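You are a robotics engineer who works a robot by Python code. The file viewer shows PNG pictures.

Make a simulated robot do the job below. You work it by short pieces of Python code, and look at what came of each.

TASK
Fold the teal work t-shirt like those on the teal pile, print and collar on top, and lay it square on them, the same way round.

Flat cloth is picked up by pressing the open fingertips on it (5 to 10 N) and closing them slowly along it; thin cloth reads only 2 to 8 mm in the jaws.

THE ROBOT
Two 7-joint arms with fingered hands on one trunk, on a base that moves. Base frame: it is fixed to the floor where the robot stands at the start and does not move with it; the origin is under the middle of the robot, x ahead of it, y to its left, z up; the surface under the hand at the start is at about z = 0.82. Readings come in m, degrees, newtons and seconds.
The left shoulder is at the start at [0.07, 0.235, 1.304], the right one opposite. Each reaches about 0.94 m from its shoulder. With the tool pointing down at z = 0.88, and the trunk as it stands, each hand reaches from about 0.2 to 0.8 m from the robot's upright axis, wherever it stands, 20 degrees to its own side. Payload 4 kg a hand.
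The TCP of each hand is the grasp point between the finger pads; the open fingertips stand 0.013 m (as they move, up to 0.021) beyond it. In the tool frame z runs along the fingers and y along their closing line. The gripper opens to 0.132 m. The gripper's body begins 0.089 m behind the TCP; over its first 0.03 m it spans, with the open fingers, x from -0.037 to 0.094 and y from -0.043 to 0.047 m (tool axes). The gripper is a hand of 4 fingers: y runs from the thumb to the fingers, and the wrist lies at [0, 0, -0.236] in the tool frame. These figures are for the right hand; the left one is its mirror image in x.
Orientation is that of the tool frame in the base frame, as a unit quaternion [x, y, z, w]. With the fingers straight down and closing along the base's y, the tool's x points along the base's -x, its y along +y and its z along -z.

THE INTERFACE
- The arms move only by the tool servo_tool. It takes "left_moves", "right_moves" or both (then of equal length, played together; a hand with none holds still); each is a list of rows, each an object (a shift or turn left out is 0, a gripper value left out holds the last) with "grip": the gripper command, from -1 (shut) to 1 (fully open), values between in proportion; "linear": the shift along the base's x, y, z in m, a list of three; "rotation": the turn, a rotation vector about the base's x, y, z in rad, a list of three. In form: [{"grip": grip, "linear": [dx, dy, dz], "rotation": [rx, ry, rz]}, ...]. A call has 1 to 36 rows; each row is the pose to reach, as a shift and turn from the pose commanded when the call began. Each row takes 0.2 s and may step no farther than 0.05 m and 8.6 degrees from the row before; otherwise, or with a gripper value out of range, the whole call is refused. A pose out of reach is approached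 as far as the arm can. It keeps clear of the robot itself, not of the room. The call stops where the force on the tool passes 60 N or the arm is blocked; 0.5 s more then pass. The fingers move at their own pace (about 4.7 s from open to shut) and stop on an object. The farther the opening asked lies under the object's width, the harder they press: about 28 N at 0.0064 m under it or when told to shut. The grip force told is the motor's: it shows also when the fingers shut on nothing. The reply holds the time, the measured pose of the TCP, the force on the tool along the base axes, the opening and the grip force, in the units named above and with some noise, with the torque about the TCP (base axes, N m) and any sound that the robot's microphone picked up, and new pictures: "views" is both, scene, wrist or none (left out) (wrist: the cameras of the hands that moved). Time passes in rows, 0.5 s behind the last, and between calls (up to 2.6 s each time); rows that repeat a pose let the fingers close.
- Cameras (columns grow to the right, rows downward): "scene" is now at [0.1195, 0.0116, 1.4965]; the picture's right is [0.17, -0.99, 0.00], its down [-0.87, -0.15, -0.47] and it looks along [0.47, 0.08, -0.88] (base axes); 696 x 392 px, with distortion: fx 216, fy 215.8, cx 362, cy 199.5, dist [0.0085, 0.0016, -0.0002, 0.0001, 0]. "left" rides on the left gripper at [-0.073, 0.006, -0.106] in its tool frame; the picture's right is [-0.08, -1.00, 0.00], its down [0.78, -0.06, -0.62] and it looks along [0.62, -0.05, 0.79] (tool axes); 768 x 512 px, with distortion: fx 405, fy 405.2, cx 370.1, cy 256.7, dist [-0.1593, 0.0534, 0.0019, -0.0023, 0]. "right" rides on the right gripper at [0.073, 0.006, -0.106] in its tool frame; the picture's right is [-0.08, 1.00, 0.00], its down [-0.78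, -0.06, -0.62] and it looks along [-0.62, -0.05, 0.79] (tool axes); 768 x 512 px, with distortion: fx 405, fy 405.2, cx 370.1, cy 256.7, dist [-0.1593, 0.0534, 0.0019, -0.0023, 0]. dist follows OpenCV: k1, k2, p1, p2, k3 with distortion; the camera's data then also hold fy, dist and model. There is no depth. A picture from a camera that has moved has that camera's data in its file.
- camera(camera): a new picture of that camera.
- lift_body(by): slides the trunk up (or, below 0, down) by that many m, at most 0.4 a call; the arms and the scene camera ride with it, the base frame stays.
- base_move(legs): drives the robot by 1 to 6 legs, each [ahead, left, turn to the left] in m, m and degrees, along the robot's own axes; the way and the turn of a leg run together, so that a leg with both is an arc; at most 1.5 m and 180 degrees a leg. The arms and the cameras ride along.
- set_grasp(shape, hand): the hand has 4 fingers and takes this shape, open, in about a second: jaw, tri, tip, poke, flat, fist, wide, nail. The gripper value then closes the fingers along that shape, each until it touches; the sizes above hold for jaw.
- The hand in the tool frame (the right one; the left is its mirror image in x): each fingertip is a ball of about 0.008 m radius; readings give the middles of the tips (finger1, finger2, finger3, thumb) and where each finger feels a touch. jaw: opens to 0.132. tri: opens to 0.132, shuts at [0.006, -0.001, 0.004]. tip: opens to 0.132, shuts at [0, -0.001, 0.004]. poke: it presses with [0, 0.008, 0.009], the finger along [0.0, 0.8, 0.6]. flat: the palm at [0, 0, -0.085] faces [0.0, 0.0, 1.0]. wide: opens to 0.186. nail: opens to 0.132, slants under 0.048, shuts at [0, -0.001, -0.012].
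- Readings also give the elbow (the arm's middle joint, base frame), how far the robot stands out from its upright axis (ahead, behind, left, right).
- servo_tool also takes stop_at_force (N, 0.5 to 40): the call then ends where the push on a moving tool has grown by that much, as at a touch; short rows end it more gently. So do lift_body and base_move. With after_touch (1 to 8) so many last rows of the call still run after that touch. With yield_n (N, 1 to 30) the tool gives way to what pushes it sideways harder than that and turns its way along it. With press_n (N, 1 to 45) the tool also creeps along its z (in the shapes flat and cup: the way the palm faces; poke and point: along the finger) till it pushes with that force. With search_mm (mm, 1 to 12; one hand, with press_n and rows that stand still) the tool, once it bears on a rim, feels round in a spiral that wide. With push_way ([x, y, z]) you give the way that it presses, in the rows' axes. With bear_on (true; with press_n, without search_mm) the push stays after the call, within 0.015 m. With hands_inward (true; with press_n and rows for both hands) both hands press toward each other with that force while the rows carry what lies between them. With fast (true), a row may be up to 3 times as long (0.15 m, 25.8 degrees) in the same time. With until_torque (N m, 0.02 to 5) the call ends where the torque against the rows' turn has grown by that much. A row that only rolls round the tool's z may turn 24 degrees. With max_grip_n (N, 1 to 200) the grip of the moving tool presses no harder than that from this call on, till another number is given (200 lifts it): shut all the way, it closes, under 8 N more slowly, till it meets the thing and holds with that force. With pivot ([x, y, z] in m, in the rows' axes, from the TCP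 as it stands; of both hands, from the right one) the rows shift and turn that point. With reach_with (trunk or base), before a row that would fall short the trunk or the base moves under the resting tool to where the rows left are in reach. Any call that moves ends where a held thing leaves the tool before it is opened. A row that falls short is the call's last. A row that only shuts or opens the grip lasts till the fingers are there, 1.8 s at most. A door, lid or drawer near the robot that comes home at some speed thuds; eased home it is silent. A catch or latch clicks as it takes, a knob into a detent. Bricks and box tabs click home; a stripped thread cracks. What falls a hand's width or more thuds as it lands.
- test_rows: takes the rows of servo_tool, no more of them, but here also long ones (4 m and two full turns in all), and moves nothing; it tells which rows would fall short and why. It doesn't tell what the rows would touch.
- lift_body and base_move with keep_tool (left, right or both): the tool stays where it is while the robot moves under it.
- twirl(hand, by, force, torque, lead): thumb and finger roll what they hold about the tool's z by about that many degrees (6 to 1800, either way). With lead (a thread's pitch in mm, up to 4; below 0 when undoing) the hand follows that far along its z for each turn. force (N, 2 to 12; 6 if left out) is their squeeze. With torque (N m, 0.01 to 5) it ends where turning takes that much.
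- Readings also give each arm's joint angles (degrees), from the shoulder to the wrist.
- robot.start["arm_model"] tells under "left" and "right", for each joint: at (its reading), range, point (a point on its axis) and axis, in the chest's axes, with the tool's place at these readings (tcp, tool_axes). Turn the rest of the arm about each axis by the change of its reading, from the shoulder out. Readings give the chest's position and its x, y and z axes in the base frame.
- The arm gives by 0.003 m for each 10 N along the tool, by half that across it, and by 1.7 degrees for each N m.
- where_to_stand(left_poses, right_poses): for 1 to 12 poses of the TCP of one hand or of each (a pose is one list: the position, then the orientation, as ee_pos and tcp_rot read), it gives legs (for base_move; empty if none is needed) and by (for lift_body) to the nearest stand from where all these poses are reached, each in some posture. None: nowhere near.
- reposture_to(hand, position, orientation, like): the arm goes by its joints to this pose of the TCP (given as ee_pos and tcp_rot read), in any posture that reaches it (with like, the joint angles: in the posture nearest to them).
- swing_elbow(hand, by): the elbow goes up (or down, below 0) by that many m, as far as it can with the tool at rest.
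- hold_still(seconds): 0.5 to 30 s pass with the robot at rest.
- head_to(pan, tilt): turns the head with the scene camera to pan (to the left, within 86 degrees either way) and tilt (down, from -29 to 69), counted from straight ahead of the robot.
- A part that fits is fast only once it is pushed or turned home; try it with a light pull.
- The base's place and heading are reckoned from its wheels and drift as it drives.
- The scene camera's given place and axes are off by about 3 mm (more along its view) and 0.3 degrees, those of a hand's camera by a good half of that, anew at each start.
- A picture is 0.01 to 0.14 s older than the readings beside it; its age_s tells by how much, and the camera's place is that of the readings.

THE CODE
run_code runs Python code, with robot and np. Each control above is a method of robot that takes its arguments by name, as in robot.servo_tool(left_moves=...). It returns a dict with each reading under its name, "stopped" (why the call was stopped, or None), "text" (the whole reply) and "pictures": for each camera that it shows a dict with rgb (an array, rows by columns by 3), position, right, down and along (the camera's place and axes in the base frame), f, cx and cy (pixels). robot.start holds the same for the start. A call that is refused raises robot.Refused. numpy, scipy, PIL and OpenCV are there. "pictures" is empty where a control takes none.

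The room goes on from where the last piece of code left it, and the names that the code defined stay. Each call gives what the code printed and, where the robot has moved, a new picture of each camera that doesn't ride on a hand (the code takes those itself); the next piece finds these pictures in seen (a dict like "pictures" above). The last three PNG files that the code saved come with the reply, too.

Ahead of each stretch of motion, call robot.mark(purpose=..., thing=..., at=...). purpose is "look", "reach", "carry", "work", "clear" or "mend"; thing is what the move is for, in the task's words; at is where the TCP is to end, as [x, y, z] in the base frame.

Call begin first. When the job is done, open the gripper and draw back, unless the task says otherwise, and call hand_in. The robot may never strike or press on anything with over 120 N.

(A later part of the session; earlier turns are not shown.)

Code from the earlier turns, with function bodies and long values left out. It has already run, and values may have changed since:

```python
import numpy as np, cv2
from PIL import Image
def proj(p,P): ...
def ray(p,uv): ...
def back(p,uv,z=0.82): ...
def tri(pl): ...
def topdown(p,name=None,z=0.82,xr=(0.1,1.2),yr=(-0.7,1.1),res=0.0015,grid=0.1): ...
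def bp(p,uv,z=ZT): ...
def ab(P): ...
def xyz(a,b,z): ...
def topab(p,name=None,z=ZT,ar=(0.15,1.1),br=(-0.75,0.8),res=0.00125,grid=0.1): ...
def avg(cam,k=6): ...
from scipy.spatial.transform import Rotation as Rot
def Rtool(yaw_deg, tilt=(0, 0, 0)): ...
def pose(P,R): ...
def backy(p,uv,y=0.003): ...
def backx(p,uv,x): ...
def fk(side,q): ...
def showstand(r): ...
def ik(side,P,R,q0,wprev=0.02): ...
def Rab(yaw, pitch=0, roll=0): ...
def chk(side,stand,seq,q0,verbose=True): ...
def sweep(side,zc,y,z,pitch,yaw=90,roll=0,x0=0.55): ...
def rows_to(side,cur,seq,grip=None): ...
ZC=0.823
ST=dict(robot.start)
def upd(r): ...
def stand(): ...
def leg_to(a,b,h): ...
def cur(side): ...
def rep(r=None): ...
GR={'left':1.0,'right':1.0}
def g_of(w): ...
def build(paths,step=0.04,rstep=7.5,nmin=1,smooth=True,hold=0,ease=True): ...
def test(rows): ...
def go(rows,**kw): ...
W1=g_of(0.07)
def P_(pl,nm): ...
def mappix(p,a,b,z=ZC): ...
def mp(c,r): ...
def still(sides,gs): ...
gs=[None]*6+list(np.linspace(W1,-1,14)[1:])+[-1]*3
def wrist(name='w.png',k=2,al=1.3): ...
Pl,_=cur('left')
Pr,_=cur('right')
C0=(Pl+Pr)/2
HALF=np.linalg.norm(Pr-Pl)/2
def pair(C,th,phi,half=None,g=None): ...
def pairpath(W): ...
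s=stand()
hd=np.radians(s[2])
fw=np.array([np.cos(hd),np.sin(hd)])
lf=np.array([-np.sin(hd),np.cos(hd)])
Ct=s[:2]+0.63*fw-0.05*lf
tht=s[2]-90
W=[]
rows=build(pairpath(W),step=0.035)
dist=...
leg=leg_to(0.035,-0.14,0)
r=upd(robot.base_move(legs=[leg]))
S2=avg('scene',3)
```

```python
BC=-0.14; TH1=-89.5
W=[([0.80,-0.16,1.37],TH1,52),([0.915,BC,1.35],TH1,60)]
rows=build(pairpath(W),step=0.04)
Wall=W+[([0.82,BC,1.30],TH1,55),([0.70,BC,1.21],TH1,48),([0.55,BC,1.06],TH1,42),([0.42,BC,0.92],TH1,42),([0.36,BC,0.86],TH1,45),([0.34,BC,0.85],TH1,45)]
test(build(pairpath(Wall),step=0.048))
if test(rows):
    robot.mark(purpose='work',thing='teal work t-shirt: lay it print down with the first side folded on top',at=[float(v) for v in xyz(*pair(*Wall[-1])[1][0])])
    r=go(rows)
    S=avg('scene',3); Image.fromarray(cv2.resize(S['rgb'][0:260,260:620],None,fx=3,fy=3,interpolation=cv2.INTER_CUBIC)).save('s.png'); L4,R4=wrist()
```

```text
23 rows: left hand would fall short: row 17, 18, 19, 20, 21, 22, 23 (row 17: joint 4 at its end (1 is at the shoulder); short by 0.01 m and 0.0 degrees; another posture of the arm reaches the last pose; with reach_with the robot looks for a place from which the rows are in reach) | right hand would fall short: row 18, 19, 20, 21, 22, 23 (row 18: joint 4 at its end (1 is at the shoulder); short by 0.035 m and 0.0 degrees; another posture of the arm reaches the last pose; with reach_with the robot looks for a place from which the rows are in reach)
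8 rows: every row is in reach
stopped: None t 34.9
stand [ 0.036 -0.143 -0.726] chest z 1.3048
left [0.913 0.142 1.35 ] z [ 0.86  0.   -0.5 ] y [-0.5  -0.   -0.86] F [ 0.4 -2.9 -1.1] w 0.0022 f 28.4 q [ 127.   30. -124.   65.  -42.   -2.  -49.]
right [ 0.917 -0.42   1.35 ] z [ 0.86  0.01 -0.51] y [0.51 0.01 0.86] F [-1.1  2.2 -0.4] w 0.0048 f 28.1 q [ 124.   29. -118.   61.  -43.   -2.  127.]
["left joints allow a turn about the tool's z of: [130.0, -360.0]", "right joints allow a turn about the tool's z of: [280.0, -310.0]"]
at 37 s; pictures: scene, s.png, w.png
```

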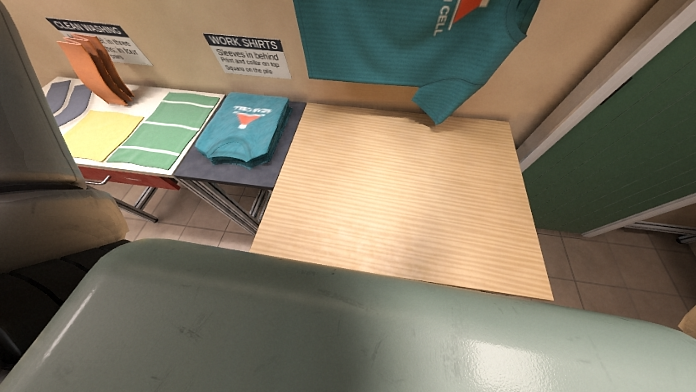

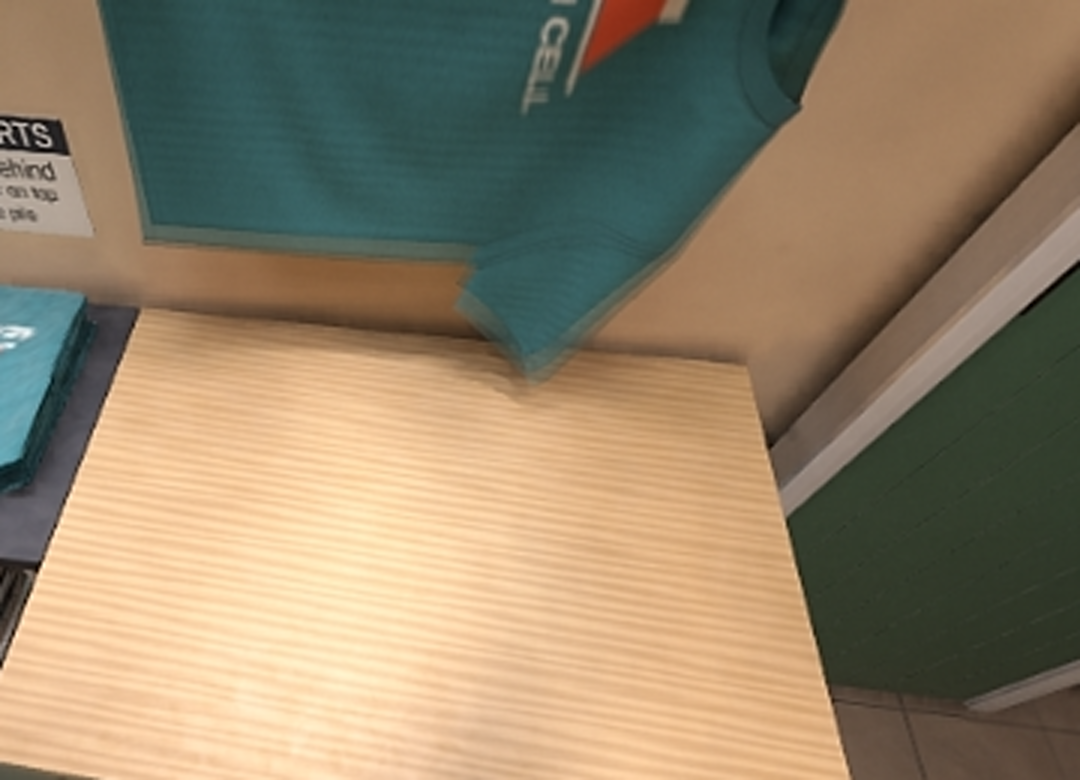

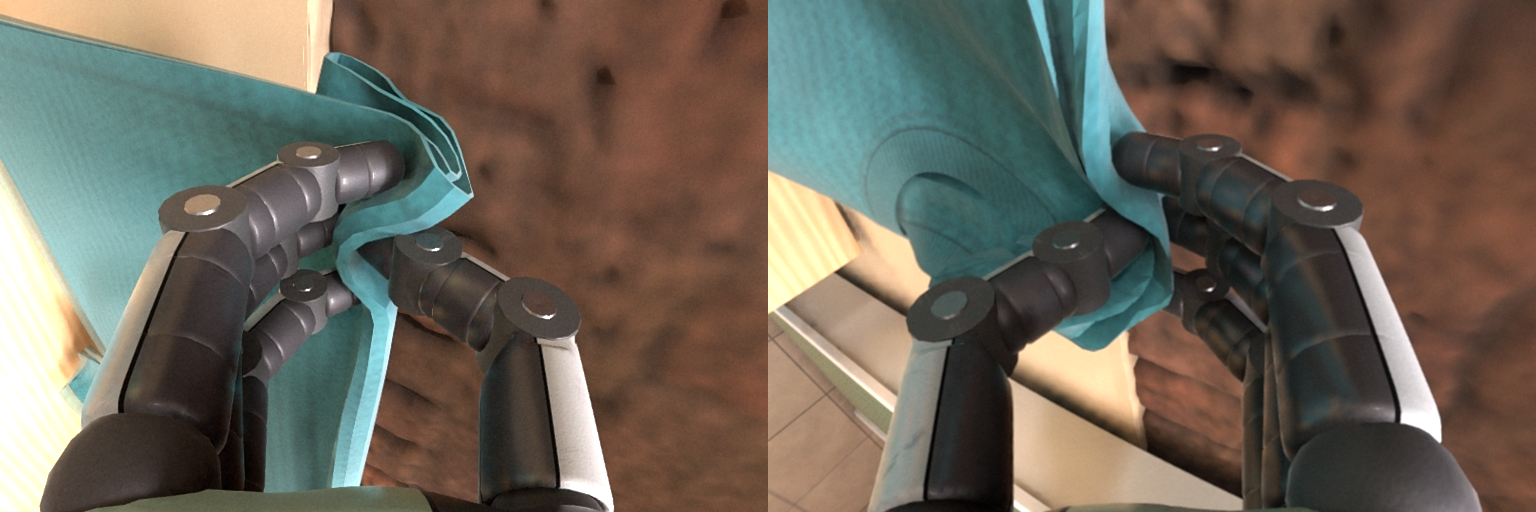

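```python
W1_=[([0.895,BC,1.33],TH1,58),([0.83,BC,1.305],TH1,52),([0.76,BC,1.25],TH1,44),([0.68,BC,1.175],TH1,35)]
W2_=[([0.55,BC,1.05],TH1,20),([0.43,BC,0.925],TH1,17),([0.375,BC,0.868],TH1,28),([0.345,BC,0.85],TH1,42)]
test(build(pairpath(W1_+W2_),step=0.048))
rows=build(pairpath(W1_),step=0.03)
r=go(rows)
def zoom(name='s.png',box=(260,60,620,320),k=3):
    S=avg('scene',3); Image.fromarray(cv2.resize(S['rgb'][box[1]:box[3],box[0]:box[2]],None,fx=k,fy=k,interpolation=cv2.INTER_CUBIC)).save(name); return S
S=zoom(box=(260,0,620,260)); L4,R4=wrist()
```

```text
19 rows: left hand would fall short: row 16, 18, 19 (row 16: joint 4 at its end (1 is at the shoulder); short by 0.006 m and 1.0 degrees; another posture of the arm reaches the last pose; with reach_with the robot looks for a place from which the rows are in reach)
stopped: None t 41.6
stand [ 0.036 -0.143 -0.726] chest z 1.3047
left [0.677 0.142 1.175] z [ 0.58  0.01 -0.82] y [-0.82 -0.01 -0.58] F [ 0.4 -2.8 -0.9] w 0.002 f 28.2 q [ 132.   51. -121.  111.  -65.   -6.  -32.]
right [ 0.682 -0.423  1.176] z [ 0.58  0.   -0.81] y [0.81 0.01 0.58] F [-0.2  2.5 -0.7] w 0.0048 f 27.5 q [ 130.   50. -119.  109.  -64.   -6.  146.]
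["left joints allow a turn about the tool's z of: [140.0, -210.0]", "right joints allow a turn about the tool's z of: [30.0, -320.0]"]
at 44 s; pictures: scene, s.png, w.png
```

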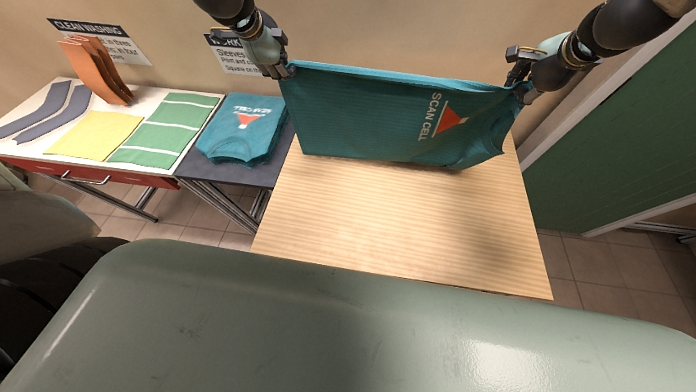

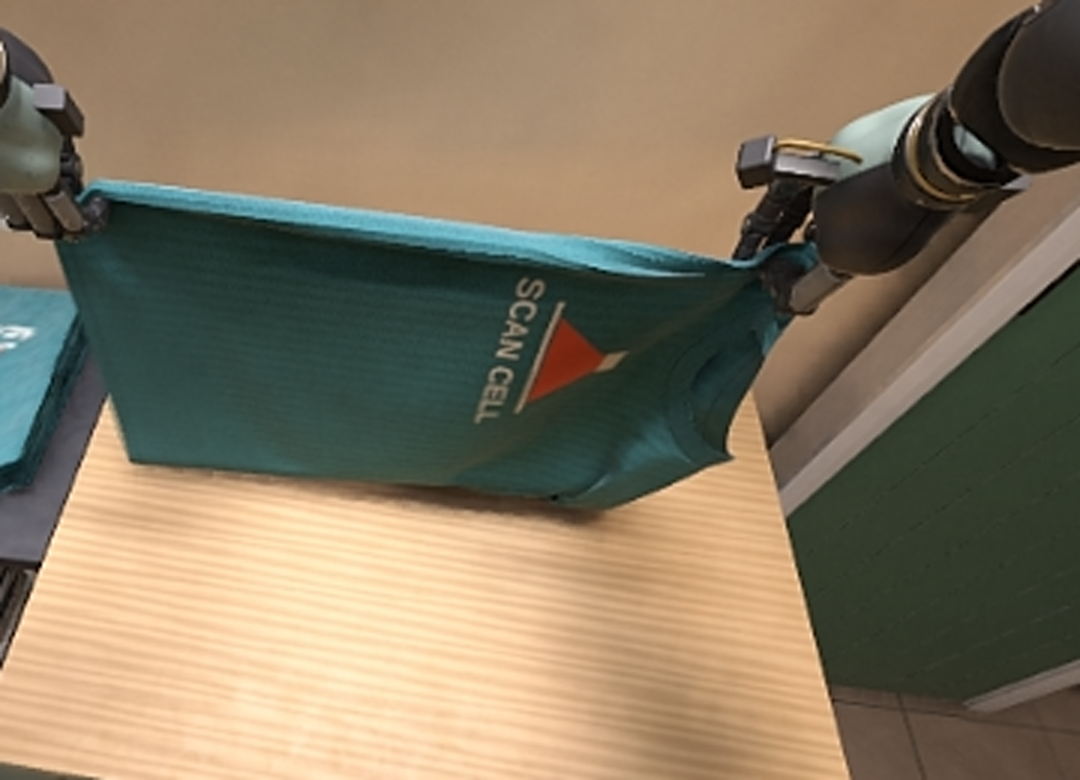

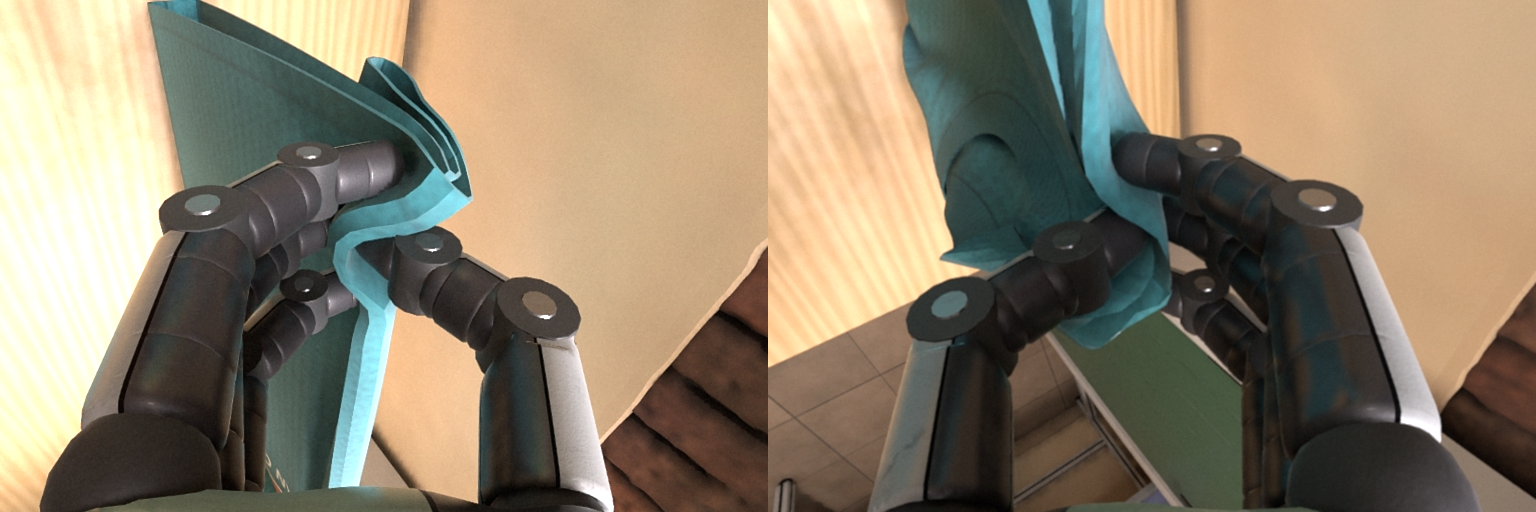

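```python
print('hem corner',ab(back(S,(260+131/3,462/3),ZC)).round(3), ab(back(L4,(150,3),ZC)).round(3))
for pm,pe,bc in [(12,40,-0.14),(8,40,-0.135),(15,42,-0.13),(5,35,-0.135)]:
    W2_=[([0.625,BC,1.15],TH1,26),([0.53,bc,1.06],TH1,pm+3),([0.42,bc,0.945],TH1,pm),([0.365,bc,0.885],TH1,pm+10),([0.34,bc,0.862],TH1,pe)]
    print(pm,pe,bc); test(build(pairpath(W2_),step=0.03,rstep=6))
```

```text
hem corner [0.683 0.187 0.823] [0.682 0.179 0.823]
12 40 -0.14
19 rows: left hand would fall short: row 14, 15, 16, 17, 18, 19 (row 14: joint 4 at its end (1 is at the shoulder); short by 0.012 m and 1.0 degrees; another posture of the arm reaches the last pose; with reach_with the robot looks for a place from which the rows are in reach) | right hand would fall short: row 15, 16, 17, 18, 19 (row 15: joint 4 at its end (1 is at the shoulder); short by 0.023 m and 3.0 degrees; another posture of the arm reaches the last pose; with reach_with the robot looks for a place from which the rows are in reach)
8 40 -0.135
20 rows: left hand would fall short: row 15, 16, 17, 18, 19, 20 (row 15: joint 4 at its end (1 is at the shoulder); short by 0.005 m and 1.0 degrees; another posture of the arm reaches the last pose; with reach_with the robot looks for a place from which the rows are in reach) | right hand would fall short: row 16, 17, 18, 19, 20 (row 16: joint 4 at its end (1 is at the shoulder); short by 0.017 m and 4.0 degrees; another posture of the arm reaches the last pose; with reach_with the robot looks for a place from which the rows are in reach)
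15 42 -0.13
19 rows: left hand would fall short: row 14, 15, 16, 17, 18, 19 (row 14: joint 4 at its end (1 is at the shoulder); short by 0.022 m and 2.0 degrees; another posture of the arm reaches the last pose; with reach_with the robot looks for a place from which the rows are in reach) | right hand would fall short: row 14, 15, 16, 17, 18, 19 (row 14: joint 4 at its end (1 is at the shoulder); short by 0.012 m and 1.0 degrees; another posture of the arm reaches the last pose; with reach_with the robot looks for a place from which the rows are in reach)
5 35 -0.135
19 rows: left hand would fall short: row 16, 17, 18, 19 (row 16: joint 4 at its end (1 is at the shoulder); short by 0.016 m and 6.0 degrees; the last pose is in reach with the trunk moved by 0.05 m; with reach_with the robot looks for a place from which the rows are in reach) | right hand would fall short: row 16, 17, 18, 19 (row 16: joint 4 at its end (1 is at the shoulder); short by 0.011 m and 4.0 degrees; the last pose is in reach with the trunk moved by 0.05 m; with reach_with the robot looks for a place from which the rows are in reach)
at 44 s; pictures: scene
```

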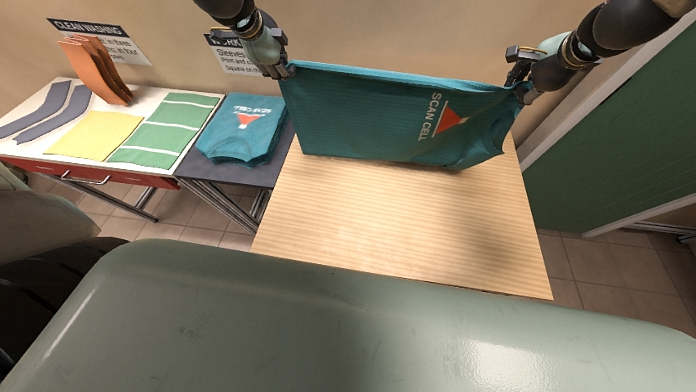

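```python
r=upd(robot.base_move(legs=[[-0.10,0,0]],keep_tool='both')); rep(r)
W2_=[([0.635,BC,1.148],TH1,34),([0.54,BC,1.062],TH1,28),([0.43,BC,0.952],TH1,24),([0.365,BC,0.888],TH1,32),([0.325,BC,0.862],TH1,40)]
rows=build(pairpath(W2_),step=0.03,rstep=6)
if test(rows):
    r=go(rows); S=zoom(box=(240,40,600,300)); L4,R4=wrist(); topab(S,'td.png',z=ZC)
```

```text
stopped: None t 46.4
stand [-0.066 -0.145 -0.426] chest z 1.3051
left [0.677 0.141 1.174] z [ 0.58  0.01 -0.82] y [-0.82 -0.01 -0.58] F [ 0.3 -2.7 -1.2] w 0.002 f 27.8 q [ 124.   40. -122.   88.  -58.    0.  -41.]
right [ 0.682 -0.423  1.174] z [ 0.58  0.01 -0.81] y [0.81 0.01 0.58] F [-0.2  2.6 -0.7] w 0.0048 f 27.7 q [ 123.   38. -121.   86.  -57.    1.  137.]
17 rows: every row is in reach
stopped: None t 51.1
stand [-0.065 -0.145 -0.426] chest z 1.3047
left [0.321 0.141 0.863] z [ 0.64  0.01 -0.77] y [-0.77 -0.01 -0.64] F [ 0.4 -1.4 -0.6] w 0.0017 f 28.0 q [  56.   76. -125.  138.   37.  -58. -113.]
right [ 0.326 -0.421  0.863] z [ 0.64  0.01 -0.77] y [0.77 0.01 0.64] F [-0.1  1.9 -0.4] w 0.0045 f 28.1 q [  59.   76. -125.  138.   28.  -57.   73.]
["left joints allow a turn about the tool's z of: [60.0, -280.0]", "right joints allow a turn about the tool's z of: [100.0, -250.0]"]
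at 51 s; pictures: scene, s.png, w.png, td.png
```

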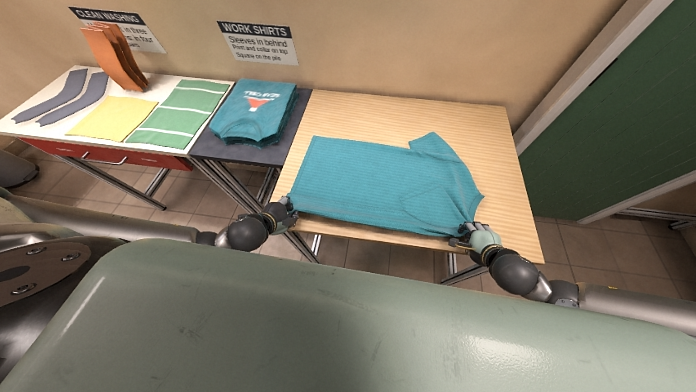

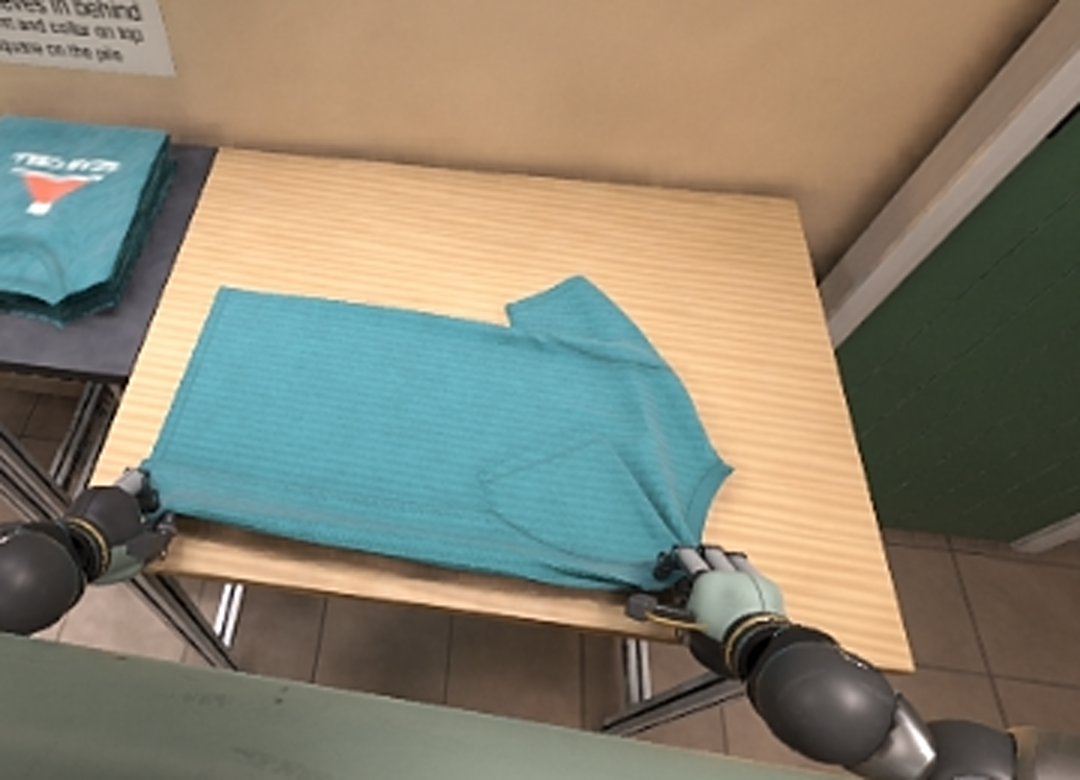

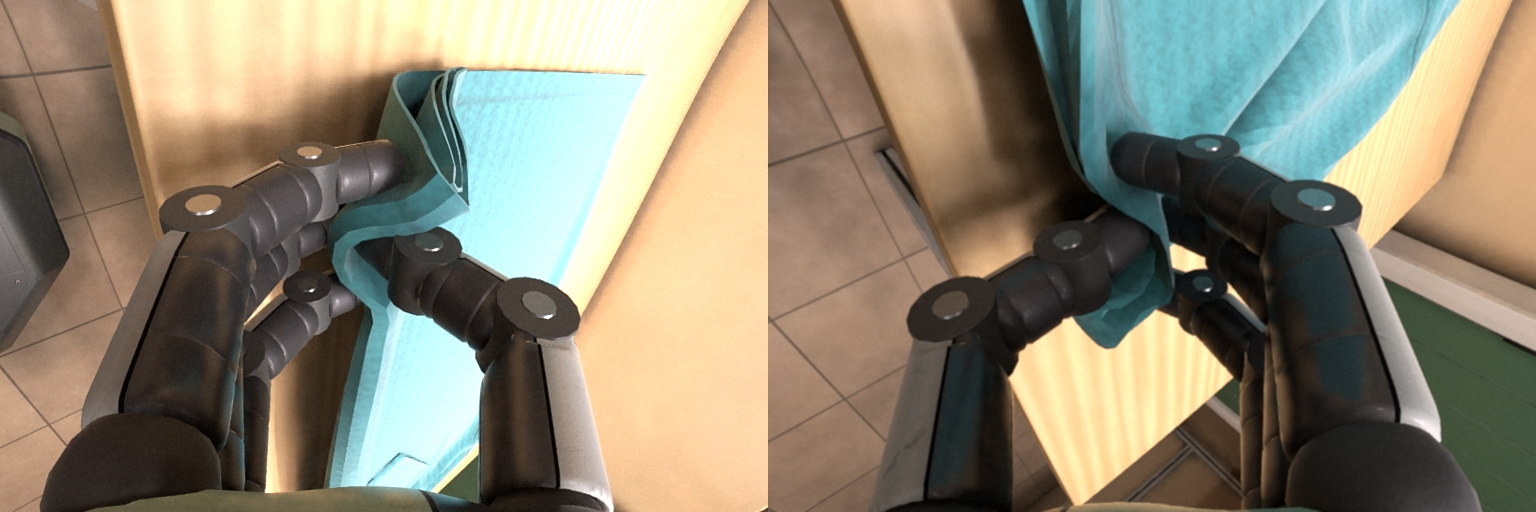

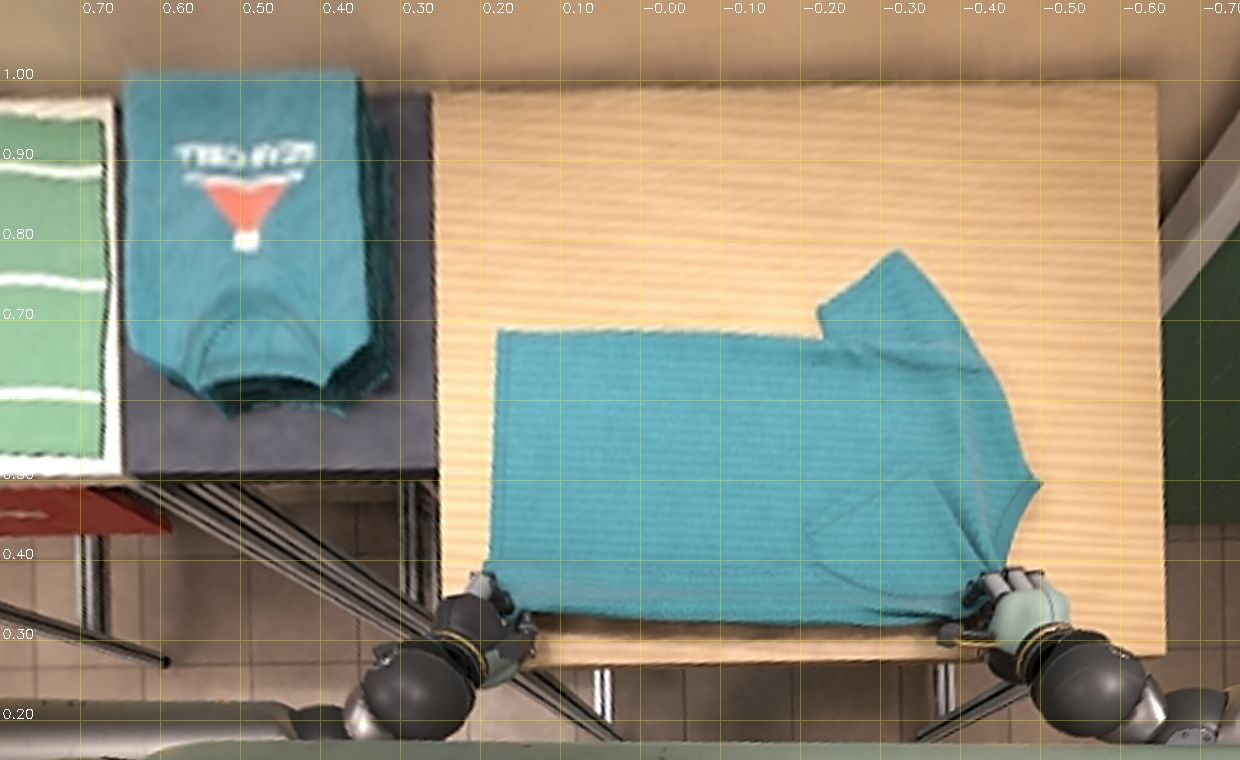

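```python
g4=g_of(0.04)
Pl,Rl=cur('left'); Pr,Rr=cur('right')
Wc=[([0.30,BC,0.875],TH1,42,None,g4),([0.285,BC,0.905],TH1,35,None,g4),([0.33,BC,0.96],TH1,20,None,g_of(0.05)),([0.45,BC,1.0],TH1,5,None,g_of(0.055))]
sv=dict(GR); GR.update(left=g4,right=g4)
rows=build(pairpath(Wc),step=0.03,rstep=7)
GR.update(sv)
pre=still(('left','right'),[g_of(0.02),g4,g4])
rows={k:pre[k]+rows[k] for k in rows}
if test(rows):
    robot.mark(purpose='clear',thing='teal work t-shirt, first fold',at=[float(v) for v in xyz(*pair(*Wc[-1])[1][0])])
    r=go(rows); S=zoom(box=(240,40,600,300)); L4,R4=wrist(); topab(S,'td.png',z=ZC)
```

```text
13 rows: left hand would fall short: row 5, 6, 7, 8, 9, 10, 11, 12, 13 (row 5: joint 4 at its end (1 is at the shoulder); short by 0.008 m and 1.0 degrees; another posture of the arm reaches the last pose; with reach_with the robot looks for a place from which the rows are in reach) | right hand would fall short: row 5, 6, 7, 8, 9, 10, 11, 12 (row 5: joint 4 at its end (1 is at the shoulder); short by 0.004 m and 0.0 degrees; another posture of the arm reaches the last pose; with reach_with the robot looks for a place from which the rows are in reach)
at 51 s; pictures: scene
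```

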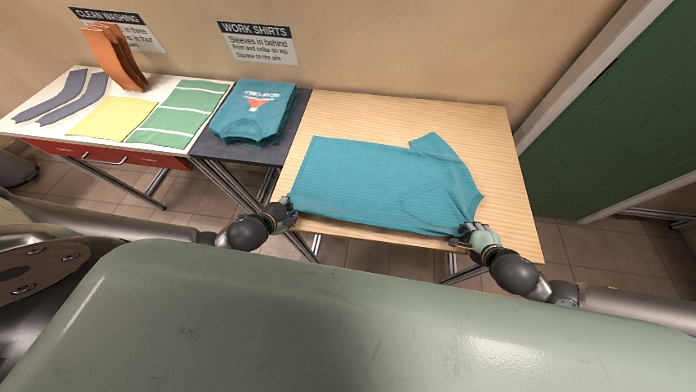

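```python
g6=g_of(0.06)
for dh in (0.02,0.04):
    Wc=[([0.318,BC,0.868],TH1,30,HALF,g6),([0.315,BC,0.90],TH1,18,HALF+dh,g6),([0.36,BC,0.96],TH1,8,HALF+dh,g6),([0.47,BC,1.0],TH1,0,HALF,g6)]
    sv=dict(GR); GR.update(left=g4,right=g4)
    rows=build(pairpath(Wc),step=0.03,rstep=6)
    GR.update(sv)
    pre=still(('left','right'),[g_of(0.02),g4])
    rows={k:pre[k]+rows[k] for k in rows}
    if test(rows):
        robot.mark(purpose='clear',thing='teal work t-shirt, first fold',at=[float(v) for v in xyz(*pair(*Wc[-1])[1][0])])
        r=go(rows); S=zoom(box=(240,40,600,300)); L4,R4=wrist(); topab(S,'td.png',z=ZC)
        break
```

```text
14 rows: every row is in reach
stopped: None t 56.7
stand [-0.065 -0.145 -0.426] chest z 1.305
left [0.468 0.141 1.   ] z [ 0. -0. -1.] y [-1.   -0.01 -0.  ] F [ 0.1 -0.   0. ] w 0.0591 f 0.0 q [ 112.   47. -120.  103.  -73.   11.  -35.]
right [ 0.473 -0.423  0.999] z [ 0.01 -0.   -1.  ] y [1.   0.01 0.01] F [0.2 0.  0.1] w 0.0594 f 0.0 q [ 112.   44. -120.  101.  -72.   12.  144.]
["left joints allow a turn about the tool's z of: [140.0, -210.0]", "right joints allow a turn about the tool's z of: [30.0, -320.0]"]
at 57 s; pictures: scene, s.png, w.png, td.png
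```

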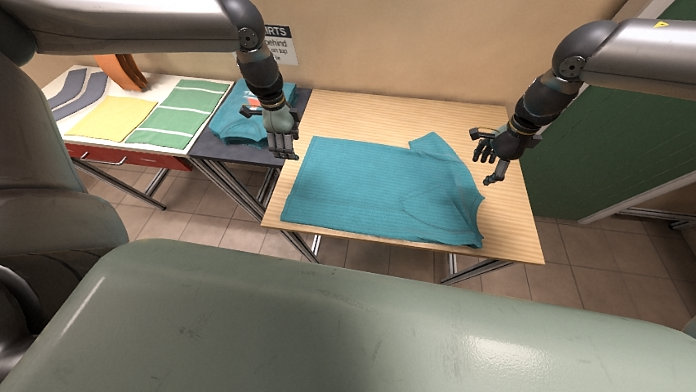

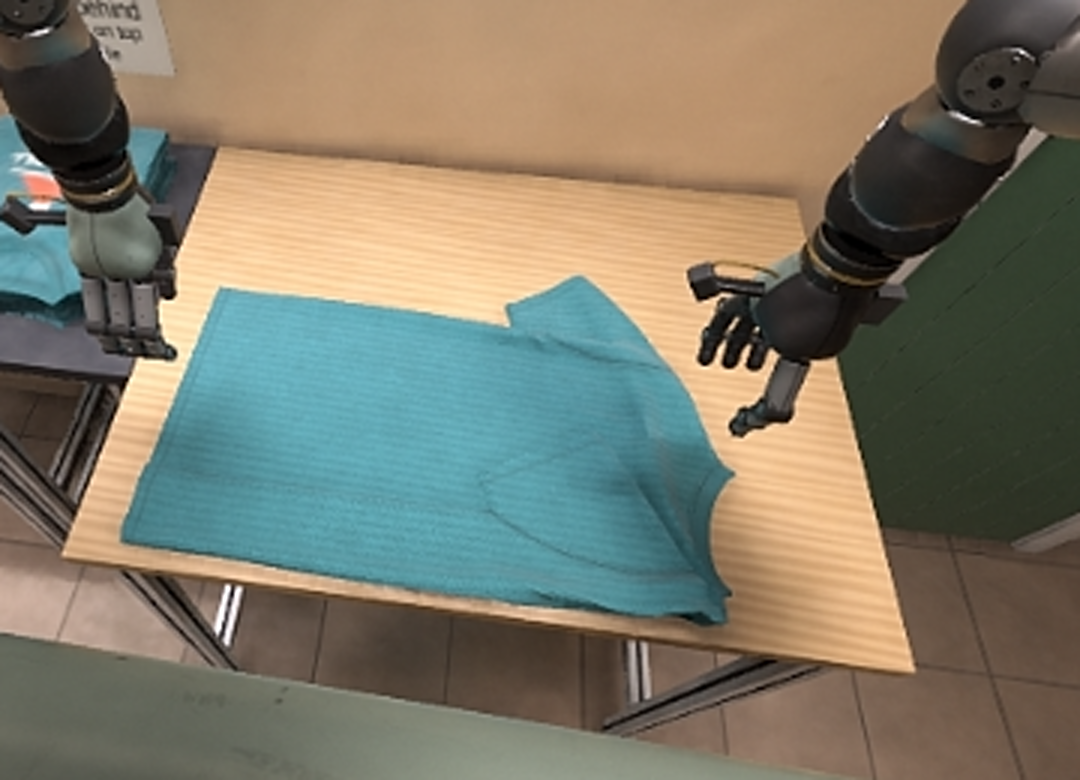

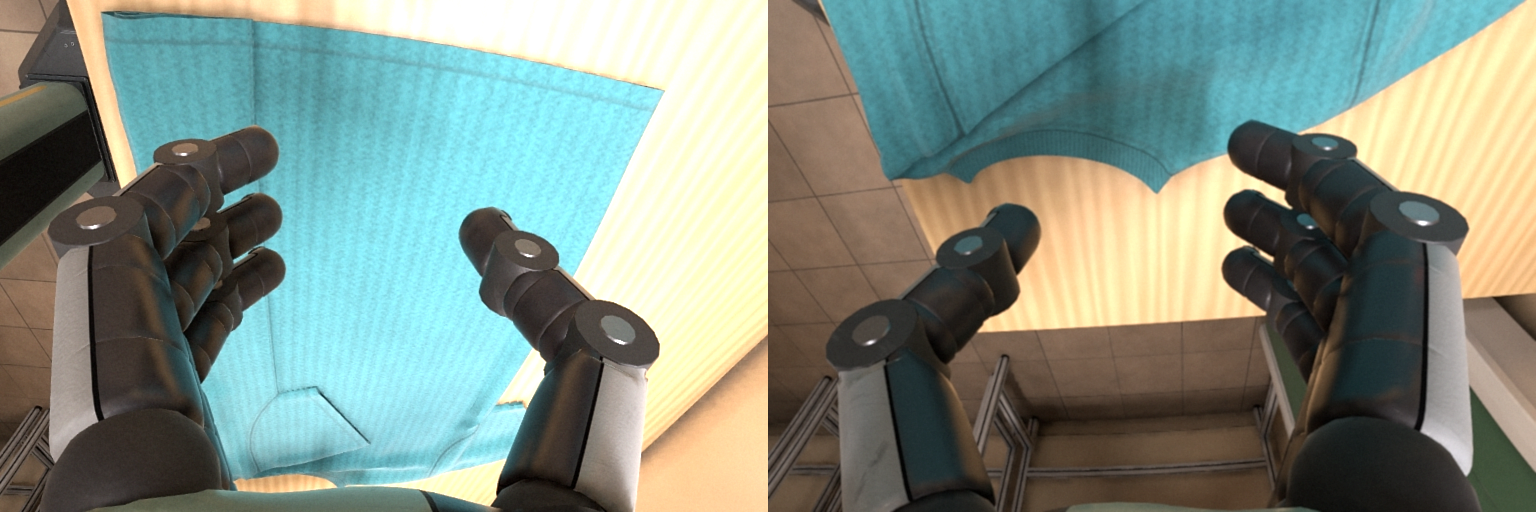

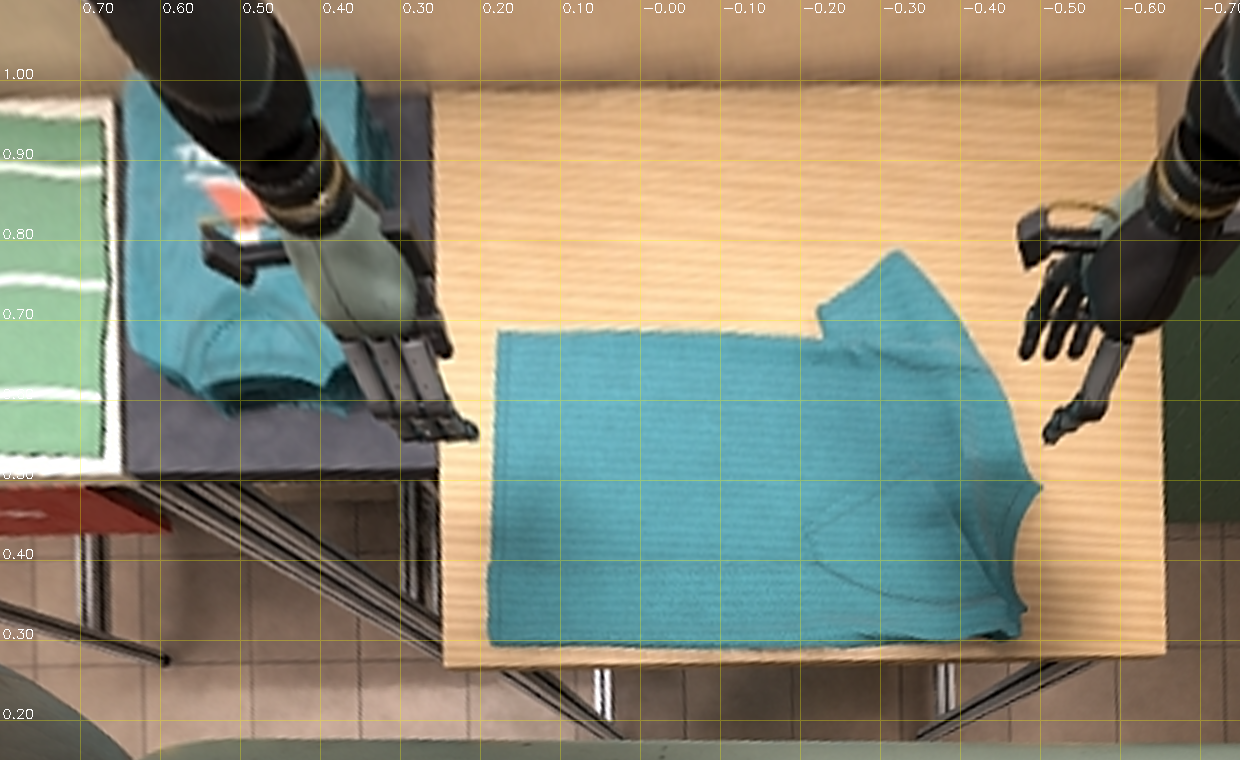

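```python
def enh(im):
    g=cv2.cvtColor(im,cv2.COLOR_RGB2LAB); g[...,0]=cv2.createCLAHE(3.0,(4,4)).apply(np.ascontiguousarray(g[...,0])); return cv2.cvtColor(g,cv2.COLOR_LAB2RGB)
S=avg('scene',8); L4=avg('left',4); R4=avg('right',4)
Image.fromarray(enh(topab(S,z=0.826,ar=(0.25,0.85),br=(-0.56,0.24),res=0.0007,grid=0.05))).save('td.png')
Image.fromarray(enh(topab(L4,z=0.826,ar=(0.25,0.85),br=(-0.56,0.24),res=0.0007,grid=0.05))).save('td2.png')
Image.fromarray(enh(topab(R4,z=0.826,ar=(0.25,0.75),br=(-0.6,-0.3),res=0.0005,grid=0.05))).save('td3.png')
```

```text
at 57 s; pictures: td.png, td2.png, td3.png
```

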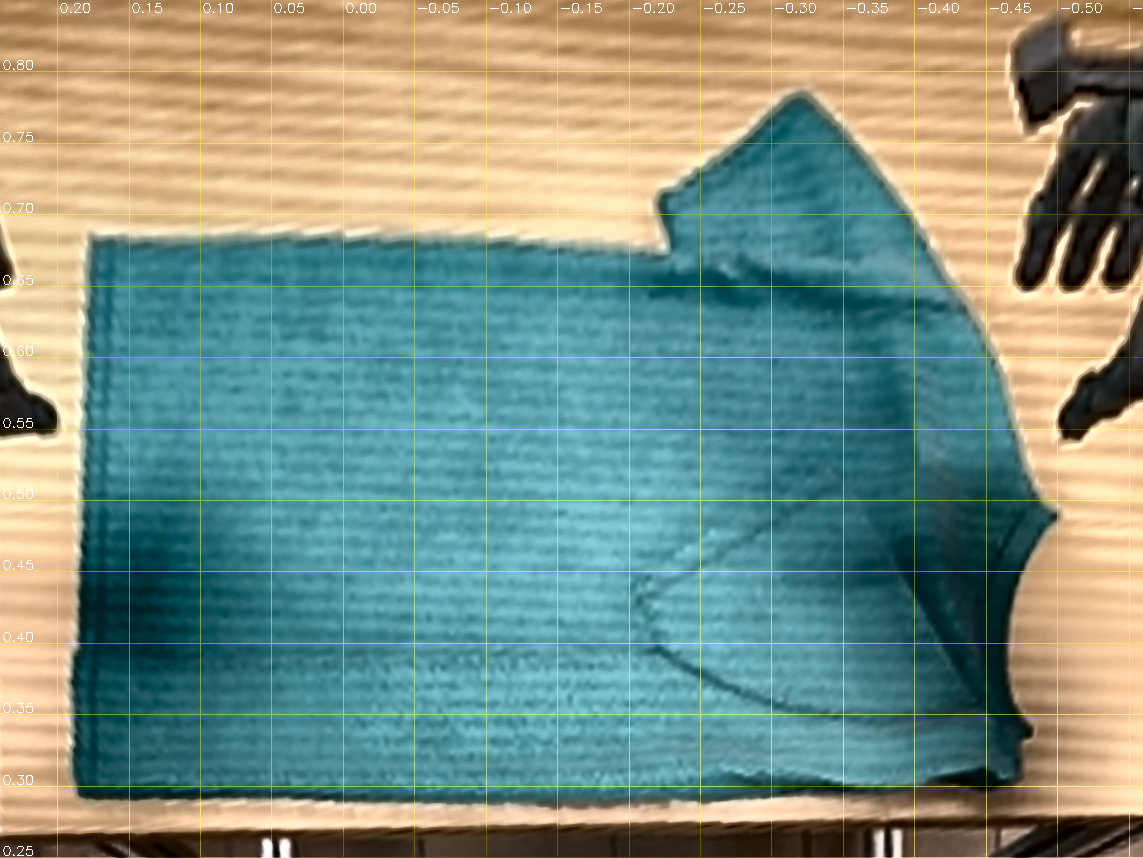

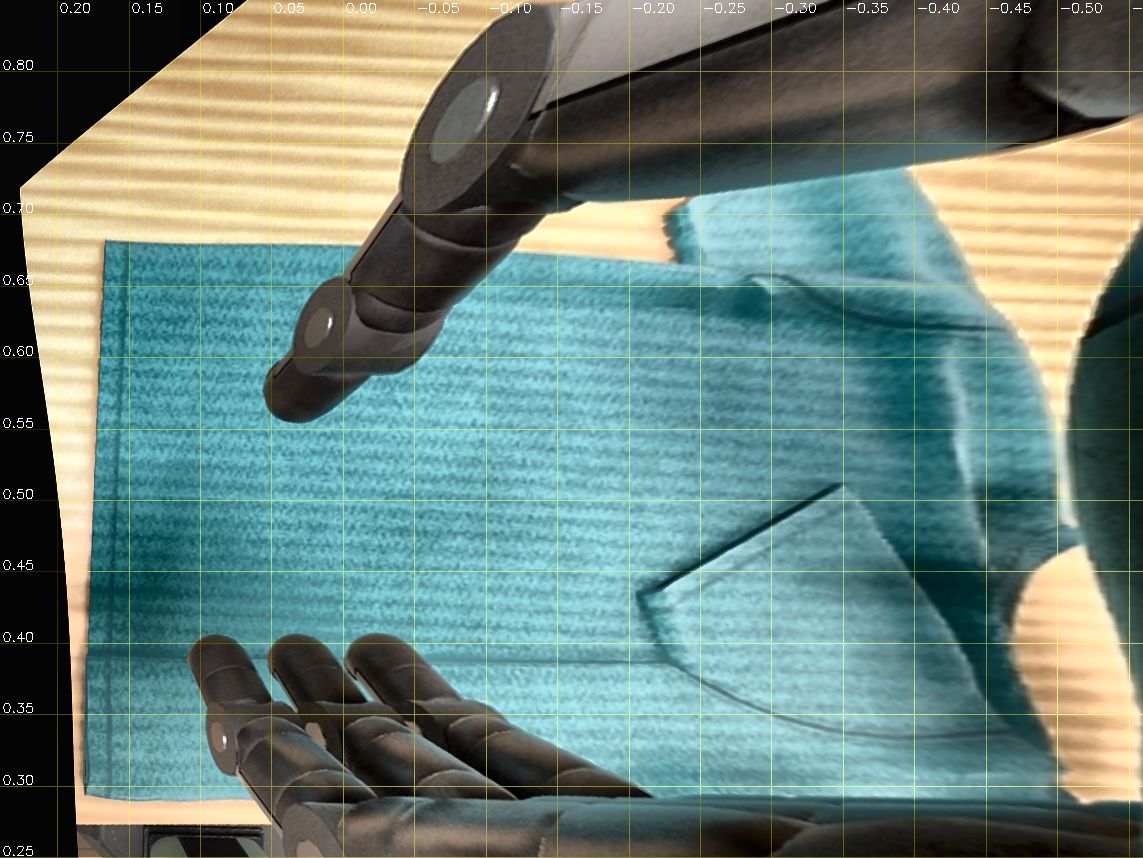

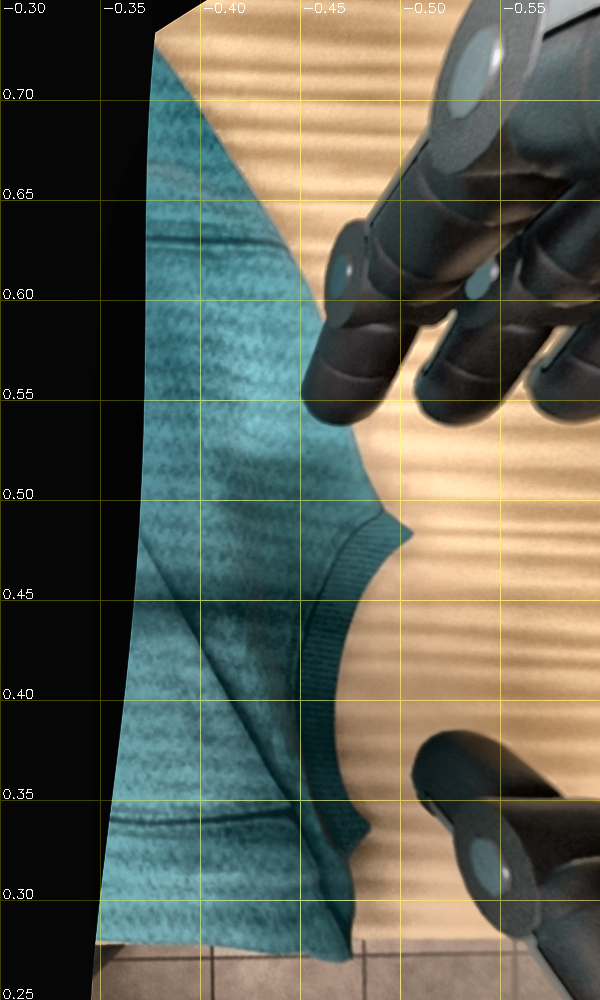

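```python
robot.mark(purpose='reach',thing='teal work t-shirt, far hem corner and far sleeve',at=[float(v) for v in xyz(0.735,-0.33,0.838)])
r=upd(robot.base_move(legs=[leg_to(0.055,-0.145,0)])); rep(r)
GL=g_of(0.036); GRr=g_of(0.05)
PL=np.array([0.65,0.138,0.89]); PR=np.array([0.733,-0.328,0.89])
rows=build({'left':[(PL,Rab(90),GL)],'right':[(PR,Rab(-90),GRr)]},step=0.04)
test(build({'left':[(PL,Rab(90),GL),(PL-[0,0,0.055],Rab(90)),((0.58,0.138,0.885),Rab(90,22)),((0.53,0.138,0.86),Rab(90,45))],
            'right':[(PR,Rab(-90),GRr),(PR-[0,0,0.055],Rab(-90)),((0.57,-0.328,0.96),Rab(-90,22)),((0.424,-0.328,0.865),Rab(-90,38))]},step=0.04))
r=go(rows)
L5,R5=wrist()
a1=topab(L5,z=0.826,ar=(0.5,0.85),br=(-0.15,0.25),res=0.0007,grid=0.05); a2=topab(R5,z=0.826,ar=(0.5,0.85),br=(-0.55,-0.15),res=0.0007,grid=0.05)
Image.fromarray(np.hstack([a1,a2])).save('td.png')
```

```text
stopped: None t 58.7
stand [ 0.059 -0.137 -0.126] chest z 1.3049
left [0.585 0.148 1.   ] z [ 0. -0. -1.] y [-1.   -0.02 -0.  ] F [-0.3 -0.6  0. ] w 0.0591 f 0.0 q [ 112.   47. -120.  103.  -73.   11.  -35.]
right [ 0.596 -0.417  0.999] z [ 0. -0. -1.] y [1.   0.02 0.  ] F [ 0.4 -0.2  0.2] w 0.0594 f 0.1 q [ 112.   44. -120.  101.  -72.   12.  144.]
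18 rows: right hand would fall short: row 15, 16, 17, 18 (row 15: joint 5, 7 at its end (1 is at the shoulder); short by 0.039 m and 4.0 degrees; another posture of the arm reaches the last pose; with reach_with the robot looks for a place from which the rows are in reach)
stopped: None t 60.5
stand [ 0.059 -0.137 -0.126] chest z 1.3057
left [0.649 0.138 0.89 ] z [ 0. -0. -1.] y [-1. -0. -0.] F [ 0.  -0.2  0. ] w 0.0342 f 0.1 q [  97.   36. -122.   82.  -62.   10.  -43.]
right [ 0.733 -0.328  0.89 ] z [ 0.  0. -1.] y [1. 0. 0.] F [0.  0.1 0.3] w 0.0504 f 0.1 q [  93.   12. -124.   52.  -64.   22.  134.]
["left joints allow a turn about the tool's z of: [140.0, -220.0]", "right joints allow a turn about the tool's z of: [60.0, -320.0]"]
at 61 s; pictures: scene, w.png, td.png
```

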